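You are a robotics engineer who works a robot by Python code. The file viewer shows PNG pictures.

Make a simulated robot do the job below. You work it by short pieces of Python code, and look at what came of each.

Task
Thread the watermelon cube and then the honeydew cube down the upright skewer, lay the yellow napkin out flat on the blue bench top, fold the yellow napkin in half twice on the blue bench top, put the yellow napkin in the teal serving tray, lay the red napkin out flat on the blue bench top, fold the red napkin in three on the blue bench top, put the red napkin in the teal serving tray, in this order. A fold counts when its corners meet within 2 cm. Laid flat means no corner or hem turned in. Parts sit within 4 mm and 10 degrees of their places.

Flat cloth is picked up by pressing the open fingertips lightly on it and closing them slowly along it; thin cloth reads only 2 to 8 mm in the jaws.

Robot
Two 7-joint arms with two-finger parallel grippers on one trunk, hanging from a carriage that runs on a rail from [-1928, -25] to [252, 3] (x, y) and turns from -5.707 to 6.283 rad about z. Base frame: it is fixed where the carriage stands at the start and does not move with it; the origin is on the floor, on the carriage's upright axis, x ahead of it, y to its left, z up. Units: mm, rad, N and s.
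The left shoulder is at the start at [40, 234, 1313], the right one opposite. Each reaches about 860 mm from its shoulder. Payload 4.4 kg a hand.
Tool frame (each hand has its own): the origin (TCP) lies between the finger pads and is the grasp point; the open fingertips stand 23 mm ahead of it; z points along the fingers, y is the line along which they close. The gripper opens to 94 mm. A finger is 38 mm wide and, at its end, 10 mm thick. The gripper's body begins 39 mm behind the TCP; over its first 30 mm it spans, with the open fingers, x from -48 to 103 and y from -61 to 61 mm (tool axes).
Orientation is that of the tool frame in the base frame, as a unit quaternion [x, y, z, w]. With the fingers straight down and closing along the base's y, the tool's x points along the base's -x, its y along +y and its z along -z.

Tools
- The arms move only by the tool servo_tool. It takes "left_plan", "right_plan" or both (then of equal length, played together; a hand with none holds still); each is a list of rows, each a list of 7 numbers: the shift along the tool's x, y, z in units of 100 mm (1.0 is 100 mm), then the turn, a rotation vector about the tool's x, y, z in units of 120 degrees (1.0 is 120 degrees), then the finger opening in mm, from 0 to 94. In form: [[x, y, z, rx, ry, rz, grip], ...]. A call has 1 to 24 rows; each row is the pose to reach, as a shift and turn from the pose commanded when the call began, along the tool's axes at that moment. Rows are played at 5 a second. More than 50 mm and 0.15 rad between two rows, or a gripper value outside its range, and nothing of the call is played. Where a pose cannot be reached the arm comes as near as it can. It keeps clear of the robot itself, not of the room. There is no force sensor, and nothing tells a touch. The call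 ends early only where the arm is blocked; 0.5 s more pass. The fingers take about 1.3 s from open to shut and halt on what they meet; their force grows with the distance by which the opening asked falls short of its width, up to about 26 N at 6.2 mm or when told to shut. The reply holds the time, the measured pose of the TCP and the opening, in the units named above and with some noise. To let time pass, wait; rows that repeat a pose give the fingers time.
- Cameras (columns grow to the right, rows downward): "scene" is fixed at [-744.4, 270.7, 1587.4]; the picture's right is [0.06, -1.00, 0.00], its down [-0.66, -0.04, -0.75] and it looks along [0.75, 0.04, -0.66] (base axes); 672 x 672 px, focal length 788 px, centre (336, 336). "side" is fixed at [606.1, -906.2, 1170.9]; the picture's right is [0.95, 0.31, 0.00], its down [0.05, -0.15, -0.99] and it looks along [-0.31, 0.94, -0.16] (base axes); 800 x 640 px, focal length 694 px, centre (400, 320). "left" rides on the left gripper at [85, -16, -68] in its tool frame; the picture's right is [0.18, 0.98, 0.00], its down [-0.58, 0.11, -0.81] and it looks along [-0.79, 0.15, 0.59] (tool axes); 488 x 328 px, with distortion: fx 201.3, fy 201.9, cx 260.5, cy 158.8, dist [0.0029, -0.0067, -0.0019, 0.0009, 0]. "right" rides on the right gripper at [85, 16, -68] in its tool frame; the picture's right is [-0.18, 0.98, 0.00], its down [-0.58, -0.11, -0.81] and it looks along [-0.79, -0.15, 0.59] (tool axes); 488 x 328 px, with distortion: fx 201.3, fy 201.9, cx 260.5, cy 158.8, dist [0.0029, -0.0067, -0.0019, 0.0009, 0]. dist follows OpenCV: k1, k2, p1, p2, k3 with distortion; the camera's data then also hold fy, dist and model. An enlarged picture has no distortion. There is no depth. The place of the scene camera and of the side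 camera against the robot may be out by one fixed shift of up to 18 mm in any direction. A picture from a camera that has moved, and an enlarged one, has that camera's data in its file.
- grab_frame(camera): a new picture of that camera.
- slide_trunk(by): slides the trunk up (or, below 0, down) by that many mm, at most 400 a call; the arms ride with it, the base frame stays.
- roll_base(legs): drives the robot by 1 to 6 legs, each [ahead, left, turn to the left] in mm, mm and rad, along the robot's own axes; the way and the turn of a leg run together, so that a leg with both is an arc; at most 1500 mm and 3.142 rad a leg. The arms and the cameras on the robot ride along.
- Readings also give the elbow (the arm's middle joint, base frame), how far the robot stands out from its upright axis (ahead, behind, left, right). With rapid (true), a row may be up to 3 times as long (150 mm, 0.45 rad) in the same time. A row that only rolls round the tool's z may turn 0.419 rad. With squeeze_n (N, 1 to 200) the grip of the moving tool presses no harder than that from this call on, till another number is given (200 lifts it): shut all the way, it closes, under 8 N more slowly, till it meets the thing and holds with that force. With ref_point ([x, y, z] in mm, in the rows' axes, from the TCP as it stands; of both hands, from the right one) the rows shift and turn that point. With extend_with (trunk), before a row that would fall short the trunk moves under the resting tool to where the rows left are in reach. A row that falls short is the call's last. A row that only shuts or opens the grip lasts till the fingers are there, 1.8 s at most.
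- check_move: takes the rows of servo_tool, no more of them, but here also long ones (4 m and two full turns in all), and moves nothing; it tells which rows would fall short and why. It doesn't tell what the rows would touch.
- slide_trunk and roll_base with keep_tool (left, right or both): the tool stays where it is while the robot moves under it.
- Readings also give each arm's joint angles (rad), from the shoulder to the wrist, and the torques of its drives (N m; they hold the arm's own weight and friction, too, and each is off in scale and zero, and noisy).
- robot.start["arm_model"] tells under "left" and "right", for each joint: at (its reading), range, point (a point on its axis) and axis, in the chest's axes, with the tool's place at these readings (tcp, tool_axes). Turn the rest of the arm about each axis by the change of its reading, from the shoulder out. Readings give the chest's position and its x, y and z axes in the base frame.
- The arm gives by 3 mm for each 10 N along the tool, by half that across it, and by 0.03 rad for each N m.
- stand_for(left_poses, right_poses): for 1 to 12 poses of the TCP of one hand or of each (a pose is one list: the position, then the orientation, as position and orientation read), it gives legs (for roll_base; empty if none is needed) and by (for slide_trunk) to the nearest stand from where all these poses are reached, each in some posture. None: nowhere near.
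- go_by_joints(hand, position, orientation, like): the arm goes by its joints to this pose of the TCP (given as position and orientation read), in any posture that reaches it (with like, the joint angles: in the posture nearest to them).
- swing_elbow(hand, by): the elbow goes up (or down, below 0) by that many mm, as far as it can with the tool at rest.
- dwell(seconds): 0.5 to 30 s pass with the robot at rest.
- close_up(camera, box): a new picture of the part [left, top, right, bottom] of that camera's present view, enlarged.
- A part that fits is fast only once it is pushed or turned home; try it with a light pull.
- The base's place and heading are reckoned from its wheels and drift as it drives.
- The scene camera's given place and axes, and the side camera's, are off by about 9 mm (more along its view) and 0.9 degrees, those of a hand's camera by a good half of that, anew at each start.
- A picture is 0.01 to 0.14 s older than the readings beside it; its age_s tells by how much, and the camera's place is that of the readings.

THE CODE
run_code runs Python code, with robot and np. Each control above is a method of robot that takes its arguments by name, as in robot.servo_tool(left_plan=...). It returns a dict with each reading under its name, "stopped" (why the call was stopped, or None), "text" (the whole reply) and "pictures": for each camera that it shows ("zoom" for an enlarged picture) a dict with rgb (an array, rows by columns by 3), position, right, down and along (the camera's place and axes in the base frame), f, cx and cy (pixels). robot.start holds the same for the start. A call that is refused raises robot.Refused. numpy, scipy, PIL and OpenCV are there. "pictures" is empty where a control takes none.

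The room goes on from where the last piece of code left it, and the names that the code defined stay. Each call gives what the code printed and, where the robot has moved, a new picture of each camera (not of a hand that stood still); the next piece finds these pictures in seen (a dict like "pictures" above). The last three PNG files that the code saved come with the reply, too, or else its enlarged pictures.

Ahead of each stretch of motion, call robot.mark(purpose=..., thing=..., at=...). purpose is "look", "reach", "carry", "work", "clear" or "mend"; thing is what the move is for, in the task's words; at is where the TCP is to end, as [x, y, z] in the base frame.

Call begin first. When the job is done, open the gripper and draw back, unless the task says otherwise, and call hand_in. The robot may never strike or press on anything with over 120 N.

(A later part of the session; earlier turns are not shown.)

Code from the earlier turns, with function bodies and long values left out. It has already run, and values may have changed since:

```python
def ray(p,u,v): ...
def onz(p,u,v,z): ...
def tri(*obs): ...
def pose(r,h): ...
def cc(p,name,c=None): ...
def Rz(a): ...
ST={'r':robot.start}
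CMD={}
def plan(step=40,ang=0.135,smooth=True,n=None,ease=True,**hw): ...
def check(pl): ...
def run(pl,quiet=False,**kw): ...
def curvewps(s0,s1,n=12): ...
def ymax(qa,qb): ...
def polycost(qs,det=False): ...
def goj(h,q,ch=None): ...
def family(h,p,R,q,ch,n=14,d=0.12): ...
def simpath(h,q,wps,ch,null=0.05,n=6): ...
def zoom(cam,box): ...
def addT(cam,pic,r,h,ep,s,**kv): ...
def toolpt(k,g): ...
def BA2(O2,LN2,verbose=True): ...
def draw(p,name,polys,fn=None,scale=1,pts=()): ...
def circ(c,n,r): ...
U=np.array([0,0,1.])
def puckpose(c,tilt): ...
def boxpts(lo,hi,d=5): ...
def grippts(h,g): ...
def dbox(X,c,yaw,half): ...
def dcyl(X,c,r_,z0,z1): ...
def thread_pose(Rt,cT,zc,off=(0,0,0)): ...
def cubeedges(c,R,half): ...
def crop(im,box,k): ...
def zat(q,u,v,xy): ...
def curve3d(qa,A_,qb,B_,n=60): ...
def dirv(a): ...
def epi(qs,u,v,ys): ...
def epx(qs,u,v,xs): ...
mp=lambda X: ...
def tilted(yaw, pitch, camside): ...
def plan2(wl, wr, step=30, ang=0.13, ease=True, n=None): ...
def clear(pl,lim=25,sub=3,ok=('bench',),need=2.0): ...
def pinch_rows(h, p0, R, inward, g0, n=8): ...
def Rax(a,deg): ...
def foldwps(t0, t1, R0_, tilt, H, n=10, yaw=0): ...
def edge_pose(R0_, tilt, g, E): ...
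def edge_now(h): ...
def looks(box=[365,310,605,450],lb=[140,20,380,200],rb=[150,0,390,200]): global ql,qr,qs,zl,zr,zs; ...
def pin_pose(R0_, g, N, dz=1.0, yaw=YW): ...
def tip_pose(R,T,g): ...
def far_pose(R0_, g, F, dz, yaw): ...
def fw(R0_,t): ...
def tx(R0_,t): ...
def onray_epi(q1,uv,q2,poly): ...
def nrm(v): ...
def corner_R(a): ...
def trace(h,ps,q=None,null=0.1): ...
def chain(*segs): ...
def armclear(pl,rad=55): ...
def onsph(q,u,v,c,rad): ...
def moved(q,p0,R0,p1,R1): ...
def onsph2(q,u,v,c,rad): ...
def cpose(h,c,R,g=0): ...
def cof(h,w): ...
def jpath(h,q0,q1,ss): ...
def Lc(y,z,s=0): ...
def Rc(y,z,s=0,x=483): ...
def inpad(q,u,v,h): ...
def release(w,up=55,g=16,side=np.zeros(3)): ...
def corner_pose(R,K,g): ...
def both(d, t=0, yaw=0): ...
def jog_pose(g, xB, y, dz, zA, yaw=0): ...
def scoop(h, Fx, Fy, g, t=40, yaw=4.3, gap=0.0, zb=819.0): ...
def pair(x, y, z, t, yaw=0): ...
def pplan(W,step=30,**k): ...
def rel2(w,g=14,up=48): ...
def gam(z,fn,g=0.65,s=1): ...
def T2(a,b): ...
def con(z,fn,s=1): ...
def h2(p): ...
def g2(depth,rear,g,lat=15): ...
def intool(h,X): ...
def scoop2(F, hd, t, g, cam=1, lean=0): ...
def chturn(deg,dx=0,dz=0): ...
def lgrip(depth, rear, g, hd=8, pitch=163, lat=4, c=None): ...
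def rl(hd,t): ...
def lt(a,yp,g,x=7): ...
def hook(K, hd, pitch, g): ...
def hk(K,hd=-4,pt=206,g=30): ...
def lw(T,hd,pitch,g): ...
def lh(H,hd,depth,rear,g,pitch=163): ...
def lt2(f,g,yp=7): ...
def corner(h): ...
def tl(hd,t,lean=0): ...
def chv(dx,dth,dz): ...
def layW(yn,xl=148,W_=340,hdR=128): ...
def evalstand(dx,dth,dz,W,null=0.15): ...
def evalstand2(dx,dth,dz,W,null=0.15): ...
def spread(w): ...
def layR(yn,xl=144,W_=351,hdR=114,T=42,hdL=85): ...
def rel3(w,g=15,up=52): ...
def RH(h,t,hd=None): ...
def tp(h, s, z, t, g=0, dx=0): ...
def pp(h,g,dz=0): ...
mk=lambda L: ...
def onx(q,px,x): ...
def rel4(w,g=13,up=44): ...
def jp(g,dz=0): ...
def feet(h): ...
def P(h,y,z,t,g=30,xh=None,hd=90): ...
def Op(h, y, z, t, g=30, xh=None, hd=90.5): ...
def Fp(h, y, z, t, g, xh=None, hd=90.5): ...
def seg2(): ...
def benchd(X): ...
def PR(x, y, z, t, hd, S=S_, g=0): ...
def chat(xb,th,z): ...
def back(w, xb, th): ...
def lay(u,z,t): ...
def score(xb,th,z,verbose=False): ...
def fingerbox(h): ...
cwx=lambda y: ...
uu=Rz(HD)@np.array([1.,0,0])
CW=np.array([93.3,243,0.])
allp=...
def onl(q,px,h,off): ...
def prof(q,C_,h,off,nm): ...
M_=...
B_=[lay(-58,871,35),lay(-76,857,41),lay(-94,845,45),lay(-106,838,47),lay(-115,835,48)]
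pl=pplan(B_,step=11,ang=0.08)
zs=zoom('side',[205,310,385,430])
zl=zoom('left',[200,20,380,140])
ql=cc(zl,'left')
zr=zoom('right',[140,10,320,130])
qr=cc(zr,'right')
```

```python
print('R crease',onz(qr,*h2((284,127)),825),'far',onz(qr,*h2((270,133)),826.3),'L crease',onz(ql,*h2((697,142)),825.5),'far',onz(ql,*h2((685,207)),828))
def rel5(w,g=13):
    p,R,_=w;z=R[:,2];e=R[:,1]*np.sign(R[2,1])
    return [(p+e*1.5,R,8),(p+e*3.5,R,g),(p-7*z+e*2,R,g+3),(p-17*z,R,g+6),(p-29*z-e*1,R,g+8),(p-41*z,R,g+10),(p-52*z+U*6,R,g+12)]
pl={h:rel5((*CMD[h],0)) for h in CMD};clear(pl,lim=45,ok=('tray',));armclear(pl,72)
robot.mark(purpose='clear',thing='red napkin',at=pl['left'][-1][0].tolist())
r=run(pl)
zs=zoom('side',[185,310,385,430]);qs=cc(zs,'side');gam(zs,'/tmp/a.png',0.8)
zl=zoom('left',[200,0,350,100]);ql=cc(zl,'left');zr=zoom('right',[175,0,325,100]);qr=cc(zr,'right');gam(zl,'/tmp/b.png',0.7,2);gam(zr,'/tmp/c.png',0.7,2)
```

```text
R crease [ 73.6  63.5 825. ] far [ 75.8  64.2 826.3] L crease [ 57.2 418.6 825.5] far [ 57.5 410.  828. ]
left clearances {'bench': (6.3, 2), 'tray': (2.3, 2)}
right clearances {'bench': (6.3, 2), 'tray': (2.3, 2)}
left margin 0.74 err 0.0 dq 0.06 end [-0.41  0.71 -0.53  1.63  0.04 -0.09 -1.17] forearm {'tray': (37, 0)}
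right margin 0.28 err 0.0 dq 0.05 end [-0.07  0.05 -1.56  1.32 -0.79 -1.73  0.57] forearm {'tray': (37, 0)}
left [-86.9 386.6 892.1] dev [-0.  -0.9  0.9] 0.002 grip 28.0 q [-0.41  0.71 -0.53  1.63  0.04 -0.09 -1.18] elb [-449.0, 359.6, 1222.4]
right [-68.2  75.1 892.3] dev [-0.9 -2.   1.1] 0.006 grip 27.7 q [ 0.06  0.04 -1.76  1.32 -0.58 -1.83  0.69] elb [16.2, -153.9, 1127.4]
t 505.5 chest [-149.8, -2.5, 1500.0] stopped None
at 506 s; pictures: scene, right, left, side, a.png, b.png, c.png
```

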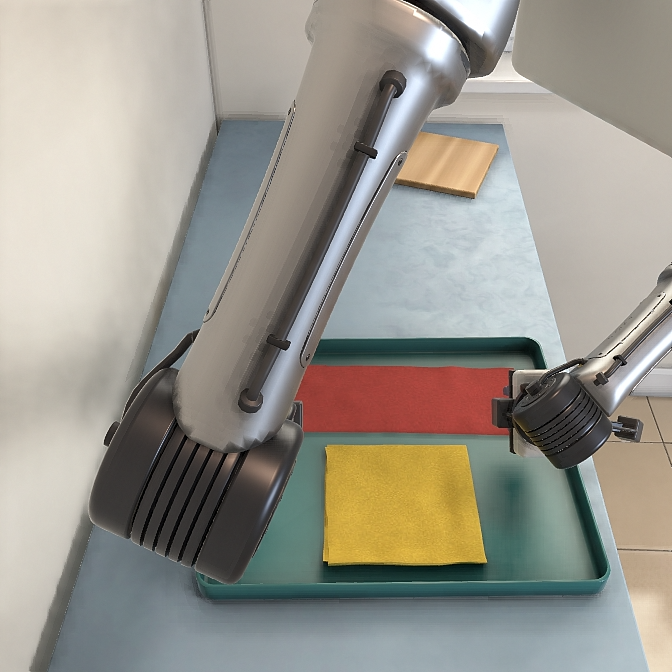

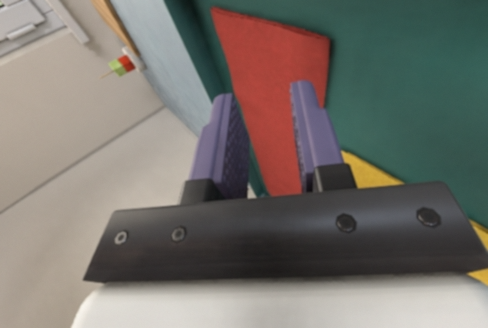

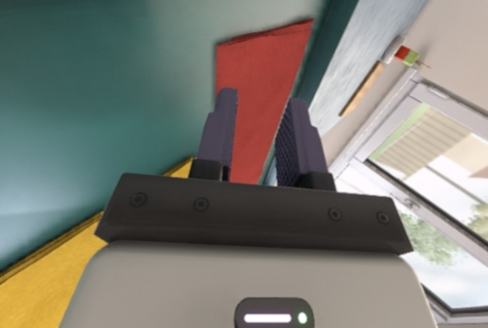

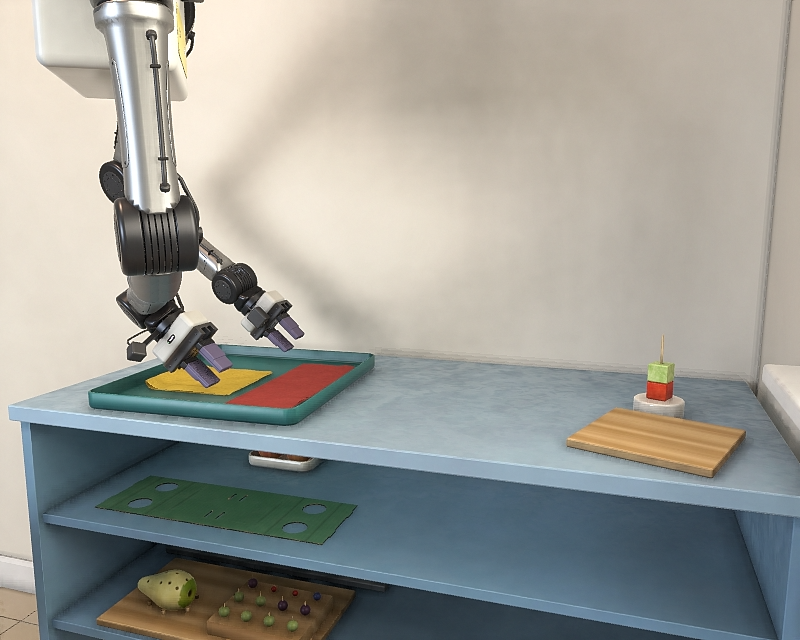

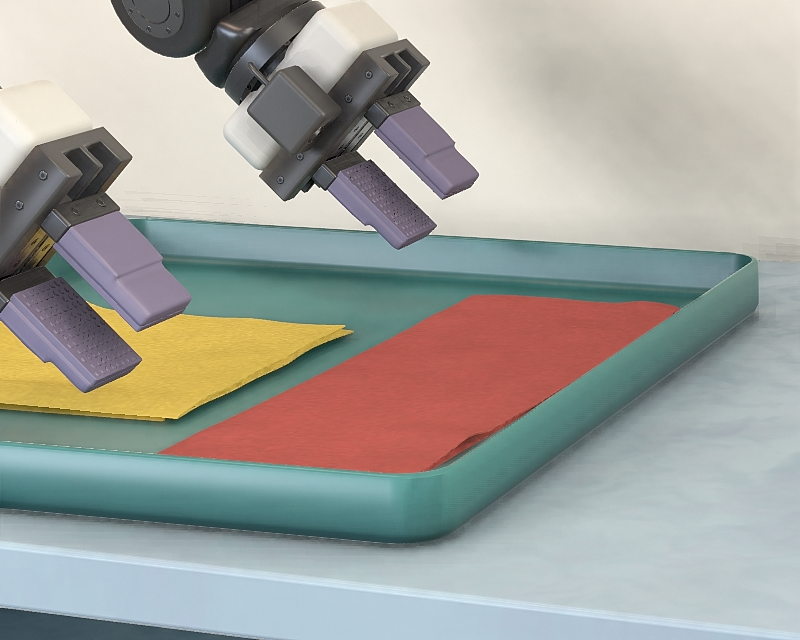

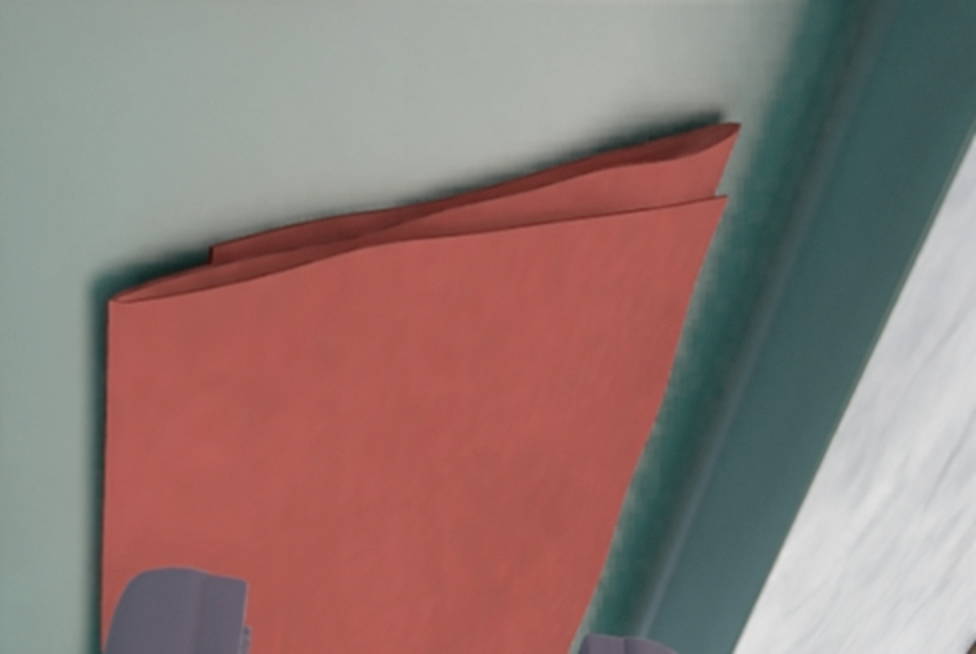

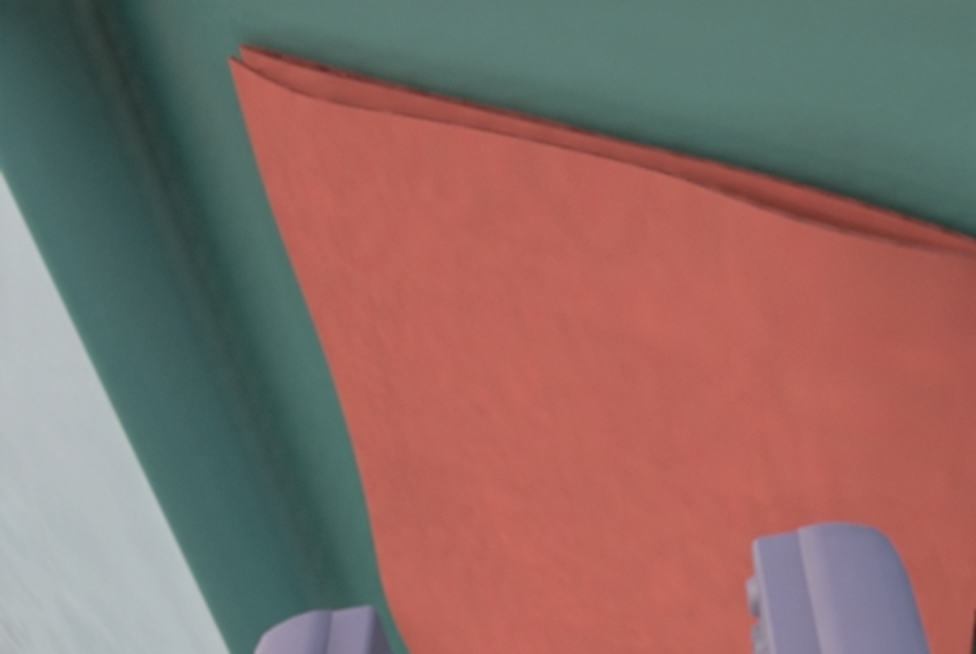

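```python
print('L: corner',onz(ql,*h2((210,247)),824.3),'ridge',onz(ql,*h2((110,300)),825.5),'crease',onz(ql,*h2((741,124)),825),'far',onz(ql,*h2((727,196)),828),onz(ql,*h2((727,196)),826.5))
print('R: crease',onz(qr,*h2((241,46)),825),'far',onz(qr,*h2((229,58)),826.3))
z1=zoom('right',[275,10,347,58]);q1=cc(z1,'right');gam(z1,'/tmp/a.png',0.7,2)
z2=zoom('right',[195,0,255,40]);q2=cc(z2,'right');gam(z2,'/tmp/b.png',0.7,2)
z3=zoom('left',[280,0,340,40]);q3=cc(z3,'left');gam(z3,'/tmp/c.png',0.7,2)
```

```text
L: corner [-52.2 414.3 824.3] ridge [-66.4 411.8 825.5] crease [ 55.1 417.4 825. ] far [ 52.9 409.1 828. ] [ 56.1 408.2 826.5]
R: crease [ 73.3  63.1 825. ] far [ 75.2  64.4 826.3]
at 506 s; pictures: a.png, b.png, c.png
```

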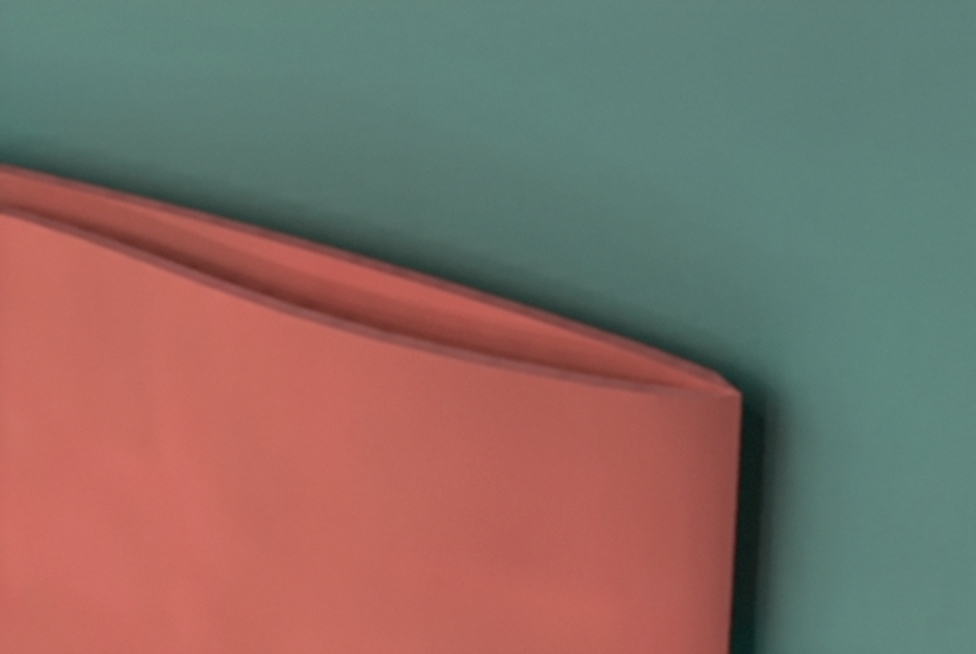

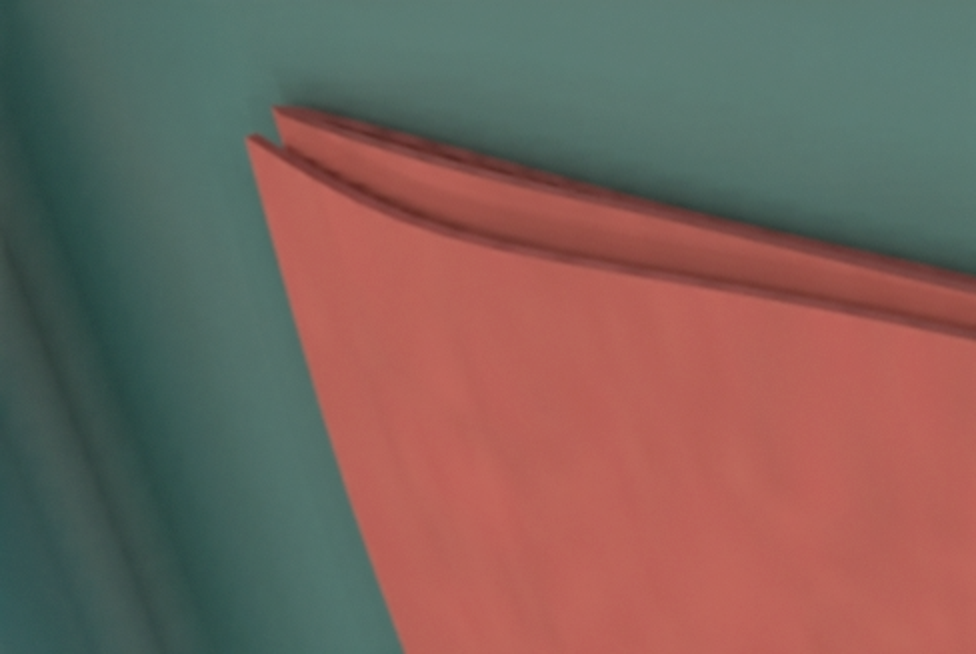

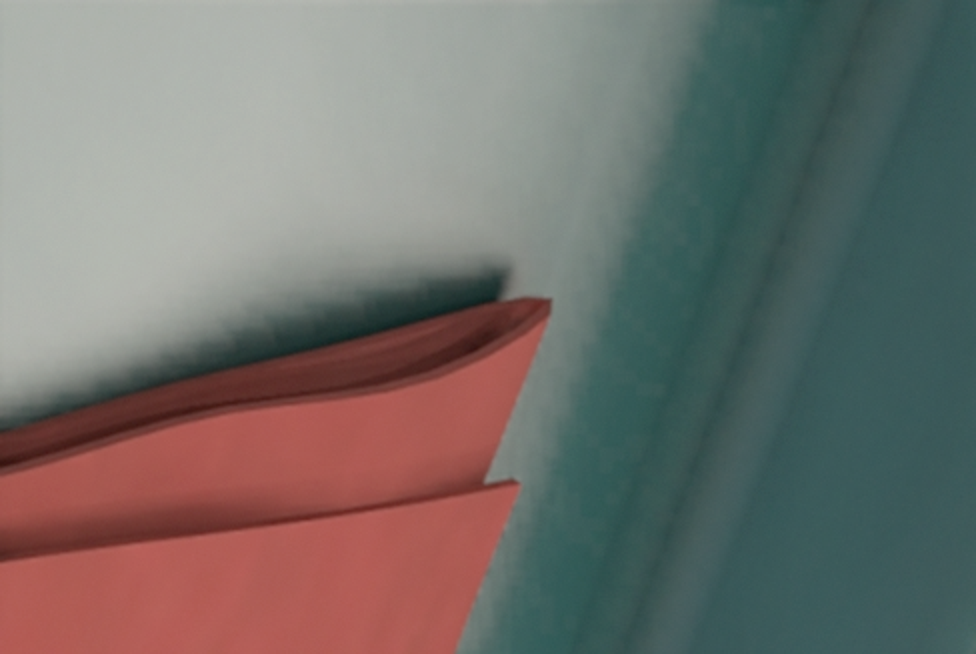

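```python
print('R ridge',onz(q1,*h2((741,392)),825.5))
OBS={'Lc':[(q3,*h2((551,299)))],'Lf':[(q3,*h2((519,483)))],'Rc':[(q2,*h2((272,108)))],'Rf':[(q2,*h2((247,137)))],'Rr':[(q1,*h2((741,392)))],'Ln':[(ql,*h2((210,247)))],'Lr':[(ql,*h2((110,300)))]}
W=[[(w[0],w[1],40) for w in lay(-140,900,34)],[(w[0],w[1],60) for w in lay(-110,945,26)]]
pl=pplan(W,step=20,ang=0.1);clear(pl,lim=45,ok=());armclear(pl,72);check(pl);print(len(pl['left']))
robot.mark(purpose='clear',thing='red napkin',at=pl['left'][-1][0].tolist())
r=run(pl)
```

```text
R ridge [-51.   59.5 825.5]
left clearances {'bench': (40.6, 1), 'tray': (34.0, 1)}
right clearances {'bench': (40.6, 1), 'tray': (31.2, 1)}
left margin 0.56 err 0.0 dq 0.15 end [-0.11  0.89 -0.76  1.95  0.34 -0.8  -1.15] forearm {}
right margin 0.21 err 0.0 dq 0.11 end [-0.    0.23 -1.41  1.84 -0.4  -1.76  0.3 ] forearm {}
every row is in reach
7
left [-37.3 389.4 966.4] dev [-1.  -1.3  0.7] 0.003 grip 60.0 q [-0.15  0.87 -0.71  1.96  0.35 -0.81 -1.19] elb [-405.5, 438.2, 1244.3]
right [-16.6  79.1 965.4] dev [ 0.2 -1.2 -0.3] 0.006 grip 59.7 q [ 0.15  0.25 -1.59  1.85 -0.25 -1.81  0.47] elb [92.2, -200.4, 1137.3]
t 508.0 chest [-149.8, -2.5, 1500.5] stopped None
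at 508 s; pictures: scene, right, left, side
```

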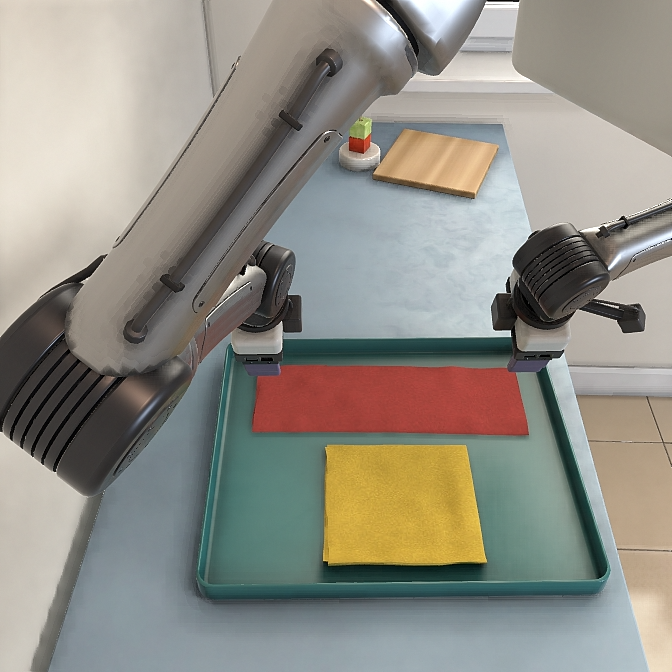

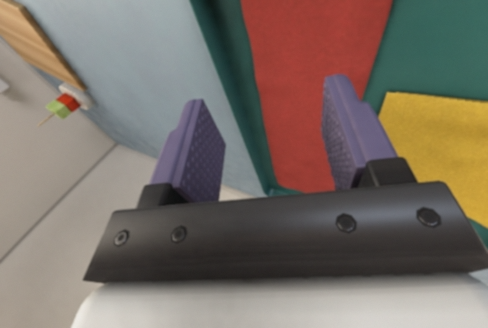

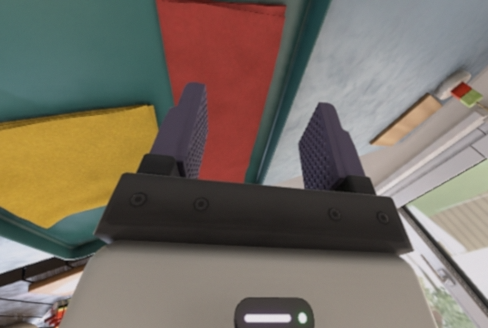

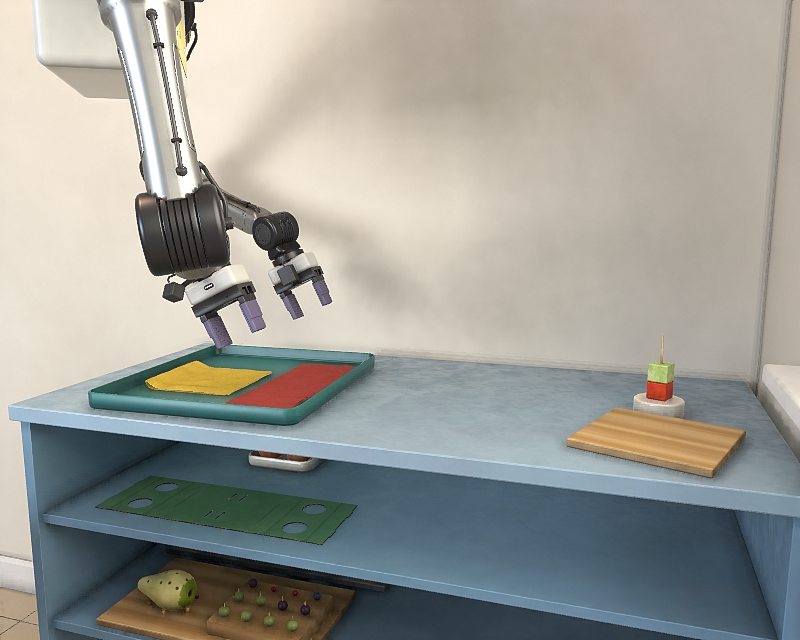

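```python
zc=zoom('scene',[470,355,560,445]);qc=cc(zc,'scene');gam(zc,'/tmp/a.png',0.8)
zl=zoom('left',[145,0,305,107]);ql=cc(zl,'left');gam(zl,'/tmp/b.png',0.6,2)
zc2=zoom('scene',[235,355,325,445]);qc2=cc(zc2,'scene');gam(zc2,'/tmp/c.png',0.8)
```

```text
at 508 s; pictures: a.png, b.png, c.png
```

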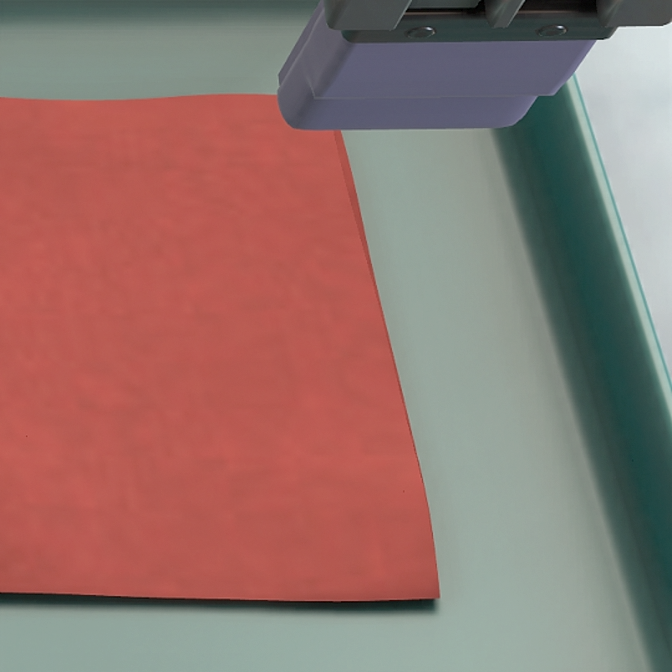

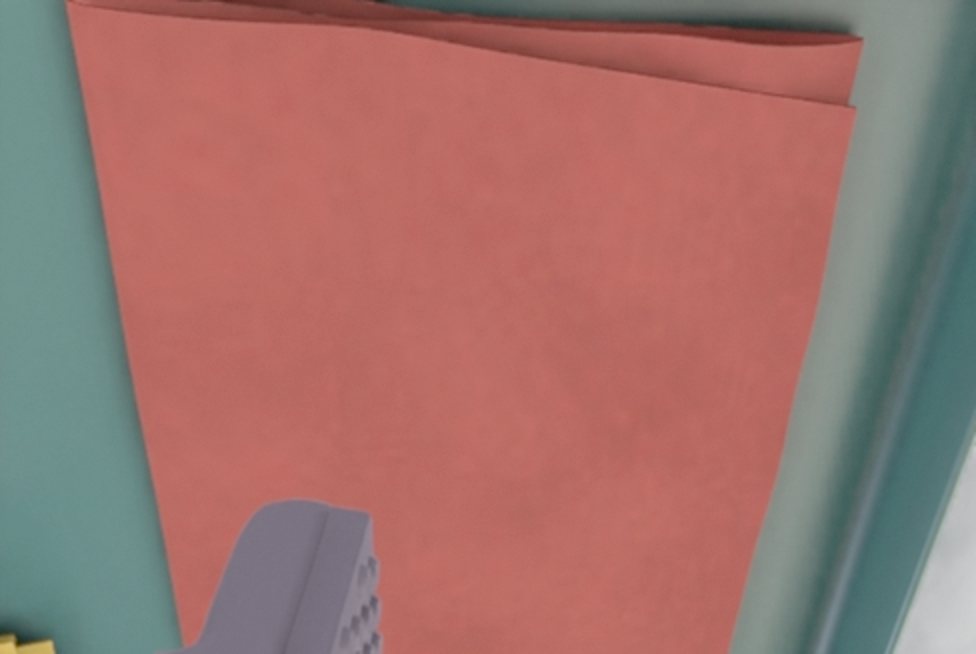

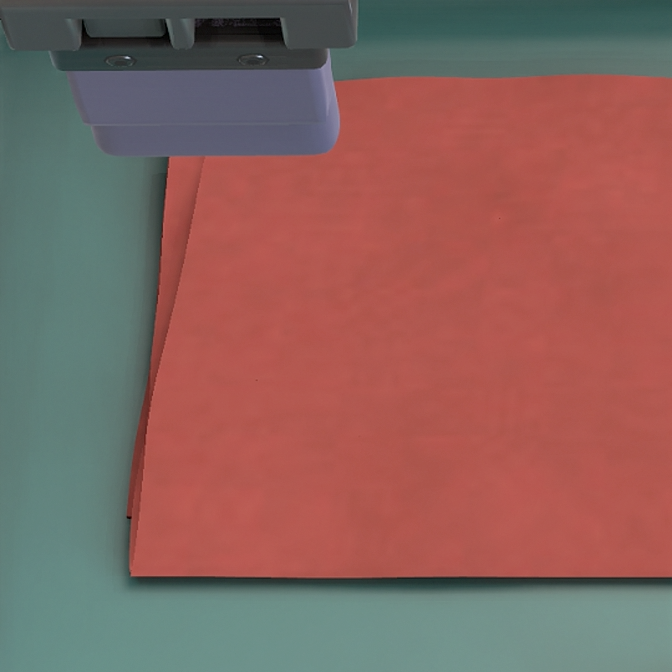

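```python
print('Lc',tri(*OBS['Lc'],(ql,*h2((863,39)))),'Lf',tri(*OBS['Lf'],(ql,*h2((856,107)))))
print('Lr',tri(*OBS['Lr'],(qc2,130,576)),'Ln',tri(*OBS['Ln'],(qc2,126,517)))
print('Rr',tri(*OBS['Rr'],(qc,440,598)))
print('far edge by scene',onz(qc,275,95,826),onz(qc,230,94,826),onz(qc2,345,81,827))
print('top view',onz(ql,*h2((863,39)),826),onz(ql,*h2((856,107)),828),onz(ql,*h2((68,2)),826))
z4=zoom('right',[255,165,330,215]);gam(z4,'/tmp/a.png',0.6,2)
zs=zoom('side',[220,350,380,420]);qs=cc(zs,'side');gam(zs,'/tmp/b.png',0.8)
```

```text
Lc (array([ 55.7, 417.4, 824.6]), array([0.1, 0.1])) Lf (array([ 56.9, 408.2, 826.3]), array([0.3, 0.3]))
Lr (array([-62.8, 409.8, 822.6]), array([0.8, 0.8])) Ln (array([-48.1, 412.5, 821.3]), array([0.8, 0.8]))
Rr (array([-54.3,  56.9, 828.9]), array([0.9, 0.9]))
far edge by scene [ 71.5  70.  826. ] [ 71.4  78.4 826. ] [ 59.3 384.8 827. ]
top view [ 54.7 417.9 826. ] [ 55.6 409.  828. ] [-64.2 411.  826. ]
at 508 s; pictures: a.png, b.png
```

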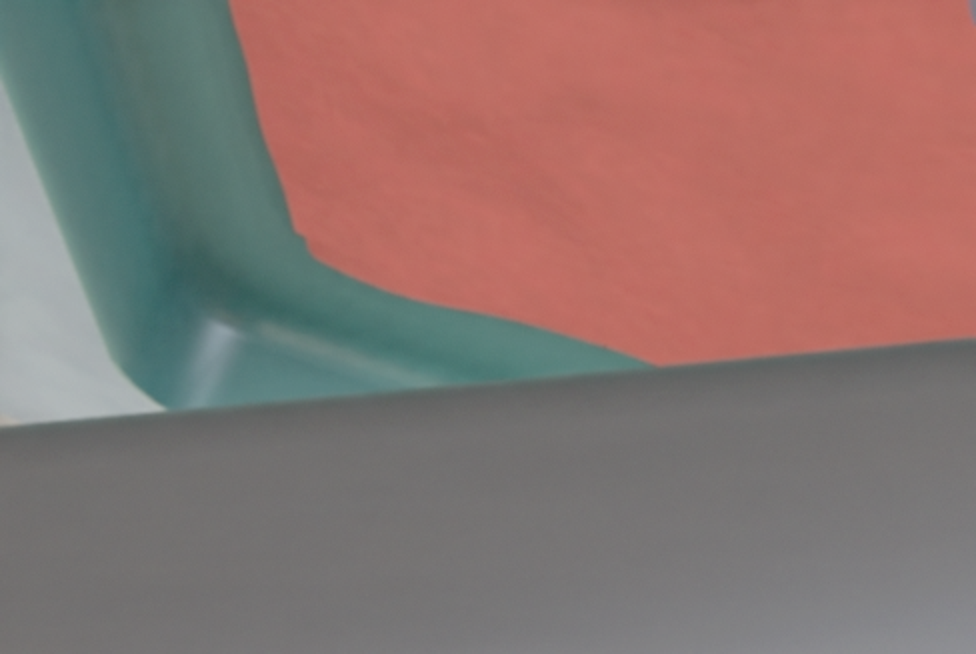

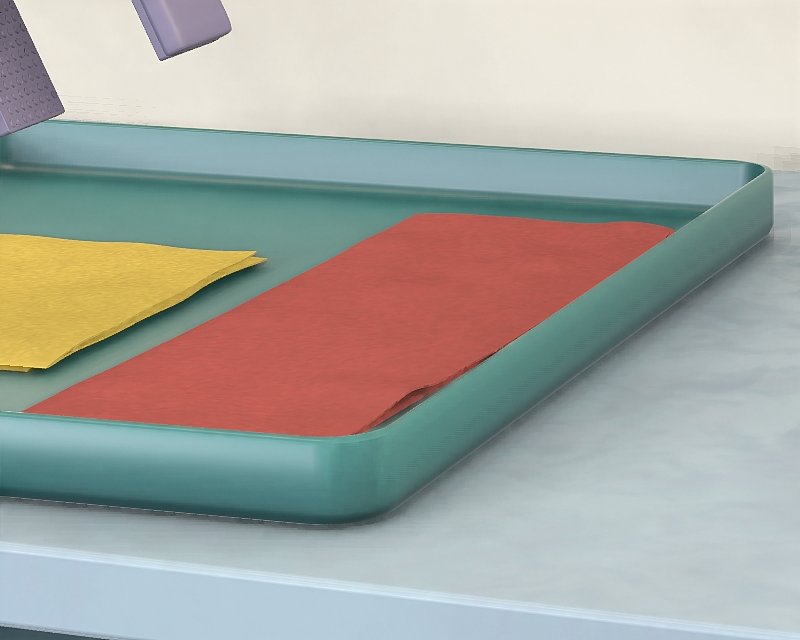

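```python
print(onz(qc,440,598,826),onz(qc,440,598,827.5))
FR_=np.array([24.,84.,824.])
def jr(g,dz=0,gc=None):
    R=RH('right',np.degrees(3.0/92),9);e=R[:,1]*np.sign(R[0,1])
    return FR_+U*dz-23*R[:,2]-g/2*e,R,g if gc is None else gc
PL_=np.array([27.,380.,825.]);sd=Rz(3.6+13)@np.array([0,1.,0])
def sl(s,dz=0,g=0):
    R=RH('left',0,3.6);return PL_+sd*s+U*dz-23*R[:,2],R,g
pa=plan(step=22,ang=0.1,left=[(sl(0,70)[0]-uu*25,RH('left',10,3.6),22),sl(0,12,0)],right=[(jr(84,70)[0]-uu*5,RH('right',10,6),78),jr(84,12)])
pb={'left':[sl(0,d) for d in(6,2,0,0)],'right':[jr(84,d) for d in(6,2,0,0)]}
gg=[(83,79),(79,74),(74,69),(69,64),(64,61),(61,61)]
pc={'left':[sl(s) for s in(1.5,3.5,5.5,7.5,9,9.5)],'right':[jr(g,0,gc) for g,gc in gg]}
allp={h:pa[h]+pb[h]+pc[h] for h in pa};clear(allp,lim=40,ok=('tray',));armclear(allp,72);check(allp)
for g in(84,61):
    p,R,_=jr(g);e=R[:,1]*np.sign(R[0,1]);print(g,[(p+23*R[:,2]-g/2*e+k*19*R[:,0]).round(1) for k in(-1,1)])
```

```text
[-52.9  56.1 826. ] [-54.3  56.5 827.5]
left clearances {'bench': (6.0, 11), 'tray': (2.0, 11)}
right clearances {'tray': (-2.0, 13), 'bench': (1.9, 11)}
Traceback (most recent call last):
  File "code334", line 13, in <module>
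    allp={h:pa[h]+pb[h]+pc[h] for h in pa};clear(allp,lim=40,ok=('tray',));armclear(allp,72);check(allp)
                                           ~~~~~^^^^^^^^^^^^^^^^^^^^^^^^^^
  File "code83", line 15, in clear
    if bad: raise RuntimeError('too close; nothing moved')
            ^^^^^^^^^^^^^^^^^^^^^^^^^^^^^^^^^^^^^^^^^^^^^^
RuntimeError: too close; nothing moved
at 508 s; pictures: none, as the robot has not moved
```

```python
FR_=np.array([23.,91.,824.])
gg=[(83,80),(80,76),(76,71),(71,66),(66,63),(63,63)]
pa=plan(step=22,ang=0.1,left=[(sl(0,70)[0]-uu*25,RH('left',10,3.6),22),sl(0,12,0)],right=[(jr(84,70)[0]-uu*5,RH('right',10,6),78),jr(84,12)])
pb={'left':[sl(0,d) for d in(6,2,0,0)],'right':[jr(84,d) for d in(6,2,0,0)]}
pc={'left':[sl(s) for s in(1.5,3.5,5.5,7.5,9,9.5)],'right':[jr(g,0,gc) for g,gc in gg]}
allp={h:pa[h]+pb[h]+pc[h] for h in pa};clear(allp,lim=40,ok=('tray','bench'));armclear(allp,72)
for g in(84,66):
    p,R,_=jr(g);e=R[:,1]*np.sign(R[0,1]);print(g,[(p+23*R[:,2]-g/2*e+k*19*R[:,0]).round(1) for k in(-1,1)])
print(len(pa['left']))
```

```text
left clearances {'bench': (6.0, 11), 'tray': (2.0, 11)}
right clearances {'tray': (-2.0, 13), 'bench': (1.9, 11)}
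left margin 0.58 err 0.0 dq 0.1 end [ 0.23  0.54 -0.96  1.36  0.56 -1.11 -1.37] forearm {}
right margin 0.23 err 0.0 dq 0.08 end [ 0.13  0.24 -1.4   1.49  0.14 -1.28  0.21] forearm {}
84 [array([-62.9,  96.6, 821.3]), array([-56.9,  59.1, 821.3])]
66 [array([-45.1,  99.4, 821.8]), array([-39.2,  61.9, 821.8])]
8
at 508 s; pictures: none, as the robot has not moved
```

```python
FR_=np.array([21.,91.,824.])
pa=plan(step=22,ang=0.1,left=[(sl(0,70)[0]-uu*25,RH('left',10,3.6),22),sl(0,12,0)],right=[(jr(84,70)[0]-uu*5,RH('right',10,6),78),jr(84,12)])
pb={'left':[sl(0,d) for d in(6,2,0,0)],'right':[jr(84,d) for d in(6,2,0,0)]}
pc={'left':[sl(s) for s in(1.5,3.5,5.5,7.5,9,9.5)],'right':[jr(g,0,gc) for g,gc in gg]}
allp={h:pa[h]+pb[h]+pc[h] for h in pa};clear(allp,lim=40,ok=('tray','bench'))
robot.mark(purpose='work',thing='red napkin (smooth its corners together in the tray)',at=allp['left'][-1][0].tolist())
r=run(allp)
zl=zoom('left',[140,20,380,181]);ql=cc(zl,'left');zr=zoom('right',[90,20,390,221]);qr=cc(zr,'right');gam(zl,'/tmp/b.png',0.6,2);gam(zr,'/tmp/c.png',0.6,2)
zc=zoom('scene',[235,270,555,460]);qc=cc(zc,'scene');gam(zc,'/tmp/a.png',0.8,2)
```

```text
left clearances {'bench': (6.0, 11), 'tray': (2.0, 11)}
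right clearances {'tray': (-2.0, 13), 'bench': (1.9, 11)}
left [ 25.5 387.7 849.9] dev [ 1.2 -1.4  1.9] 0.004 grip 0.0 q [ 0.21  0.52 -0.91  1.37  0.54 -1.13 -1.41] elb [-259.9, 401.4, 1175.6]
right [-11.4  86.5 849.8] dev [-0.6  0.5  3.8] 0.003 grip 62.7 q [ 0.17  0.24 -1.47  1.5   0.17 -1.28  0.27] elb [99.1, -191.9, 1133.4]
t 512.6 chest [-149.6, -2.4, 1499.6] stopped None
at 513 s; pictures: scene, right, left, side, b.png, c.png, a.png
```

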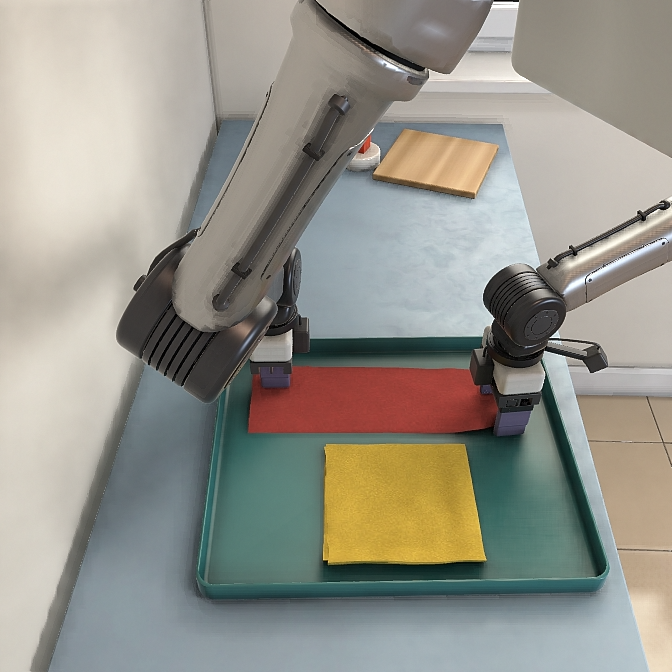

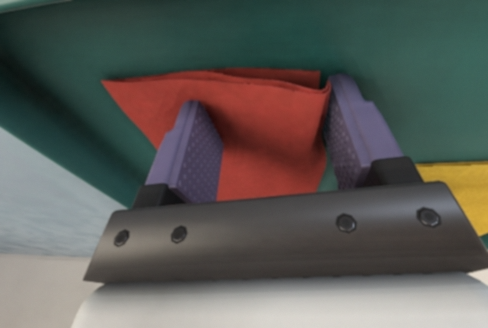

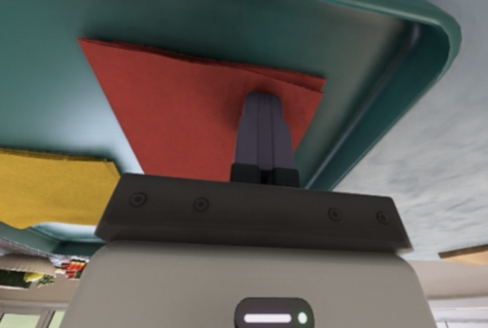

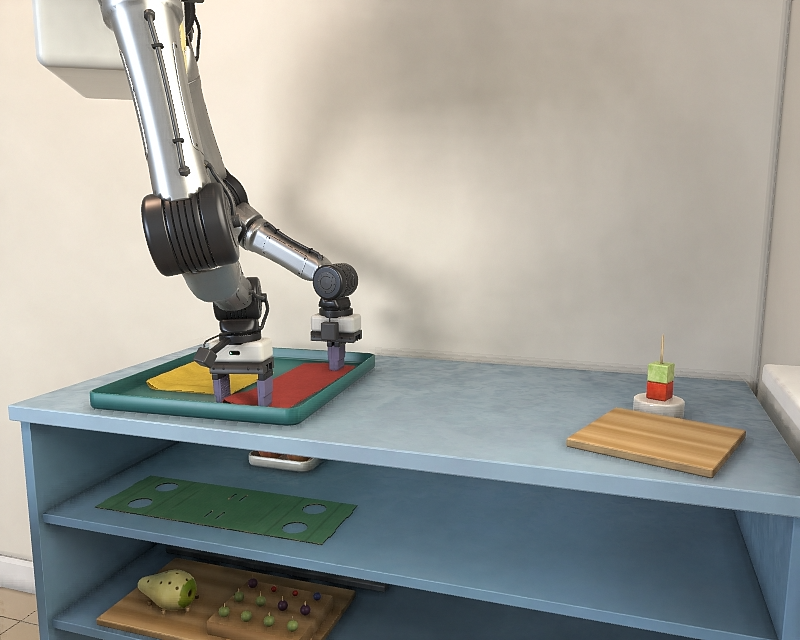

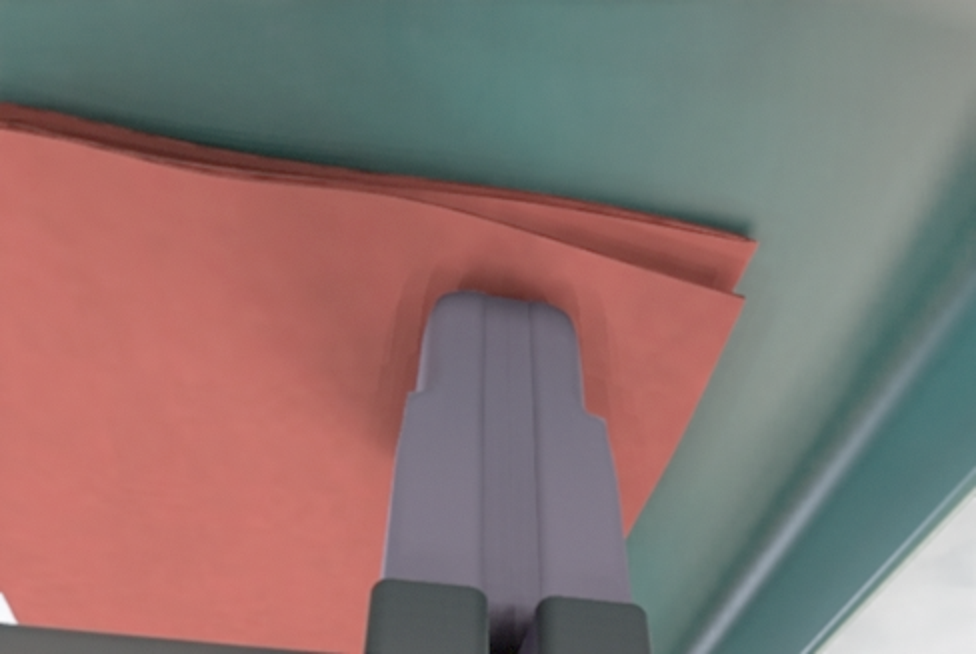

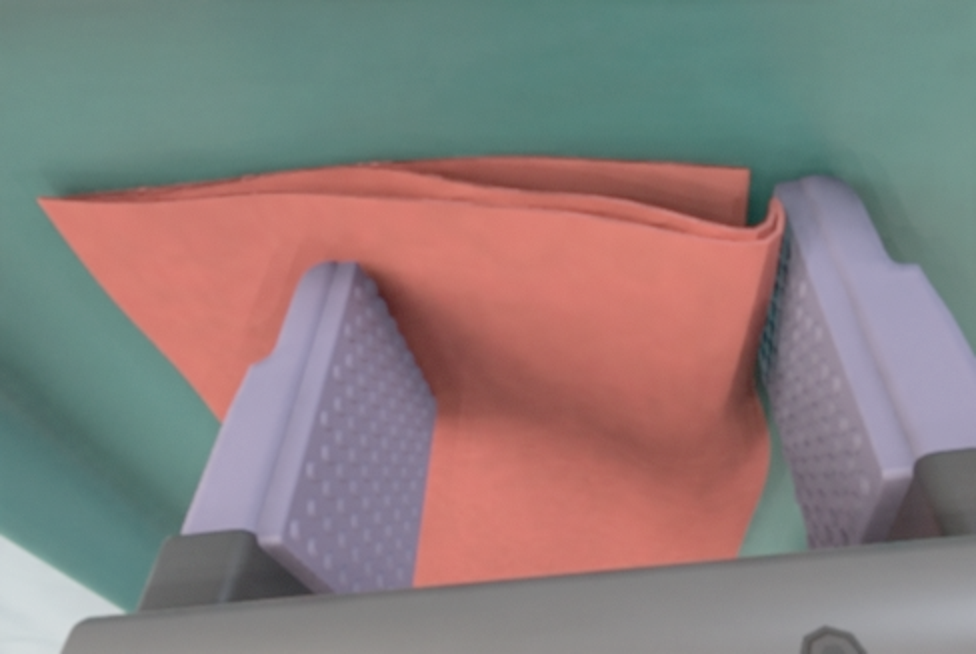

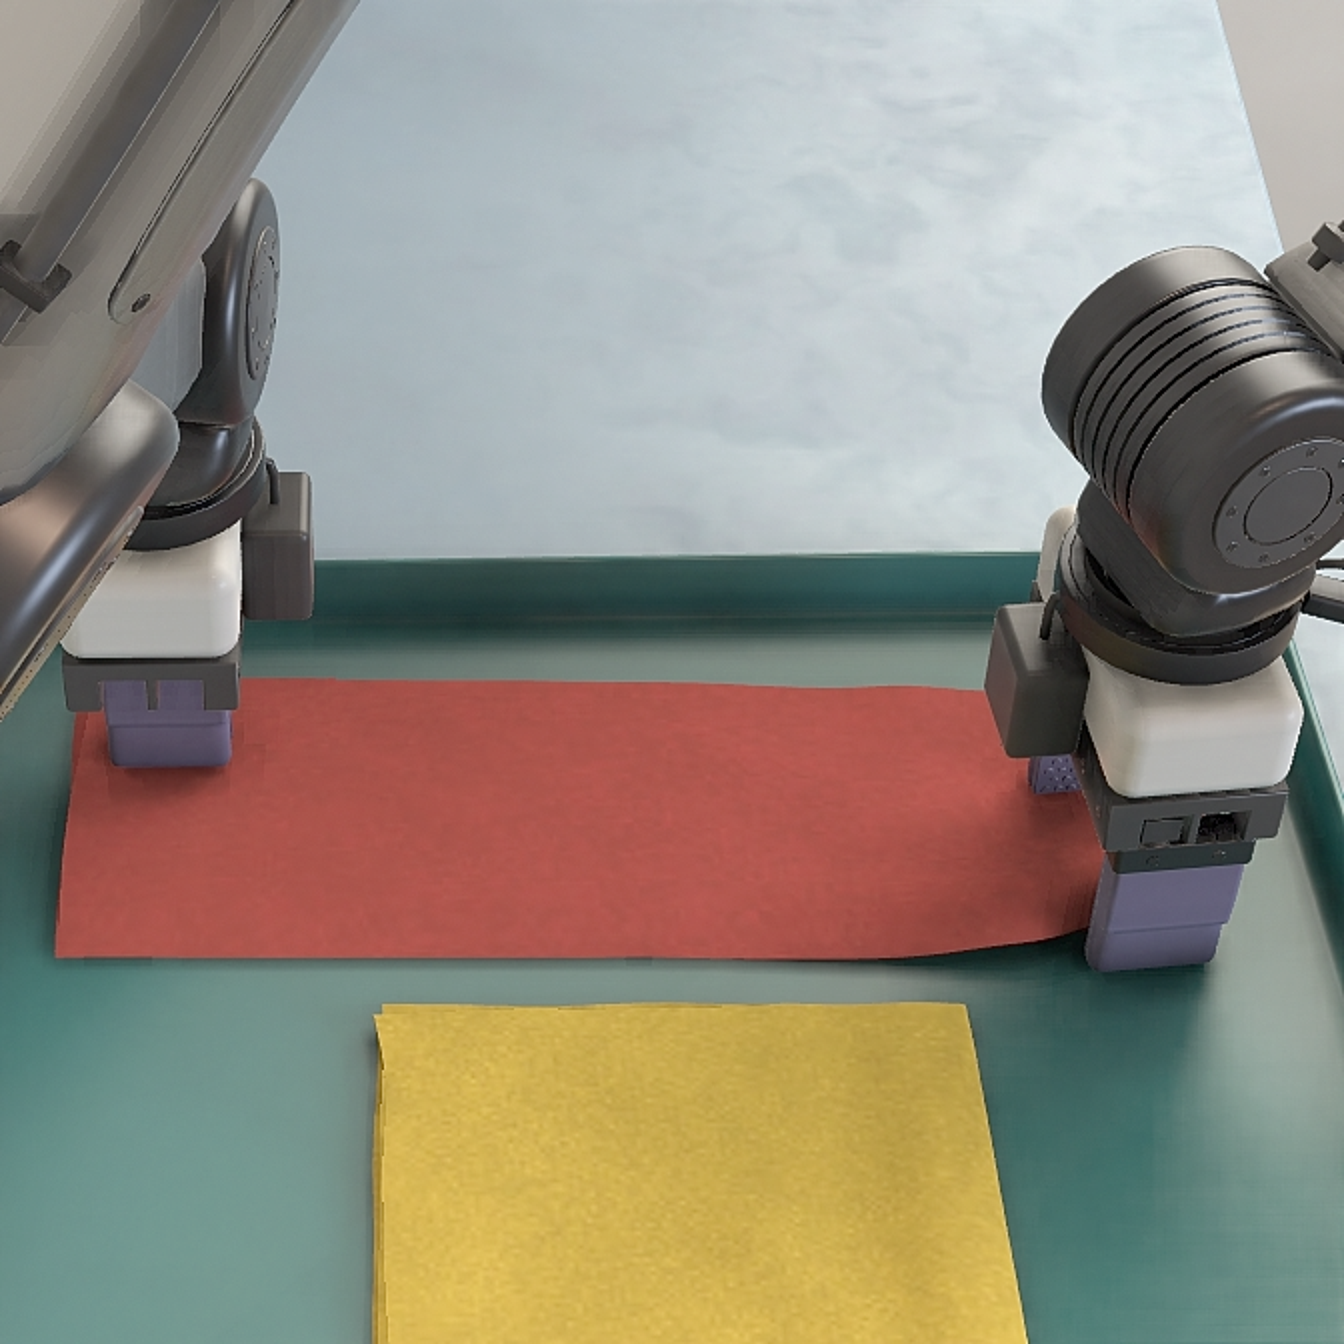

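```python
pL=cc(seen['left'],'left')
print('L crease',onz(ql,*h2((759,241)),825),'far',onz(ql,*h2((745,297)),826.5),'ridge',onz(pL,78,38,825.5))
print('R corner',onz(qr,*h2((749,169)),824.3),'far',onz(qr,*h2((37,200)),826.3),feet('right'))
z1=zoom('right',[95,60,155,100]);q1=cc(z1,'right');gam(z1,'/tmp/a.png',0.6,2)
z2=zoom('left',[280,60,340,100]);q2=cc(z2,'left');gam(z2,'/tmp/b.png',0.6,2)
z3=zoom('left',[70,25,130,65]);q3=cc(z3,'left');gam(z3,'/tmp/c.png',0.6,2)
```

```text
L crease [ 54.6 424.2 825. ] far [ 56.2 416.7 826.5] ridge [-66.4 416.7 825.5]
R corner [-38.4  64.5 824.3] far [ 70.4  66.4 826.3] [array([-44.6, 100.4, 825.8]), array([-38.7,  62.9, 825.9]), array([ 17.3, 110.2, 827.7]), array([ 23.2,  72.7, 827.8])]
at 513 s; pictures: a.png, b.png, c.png
```

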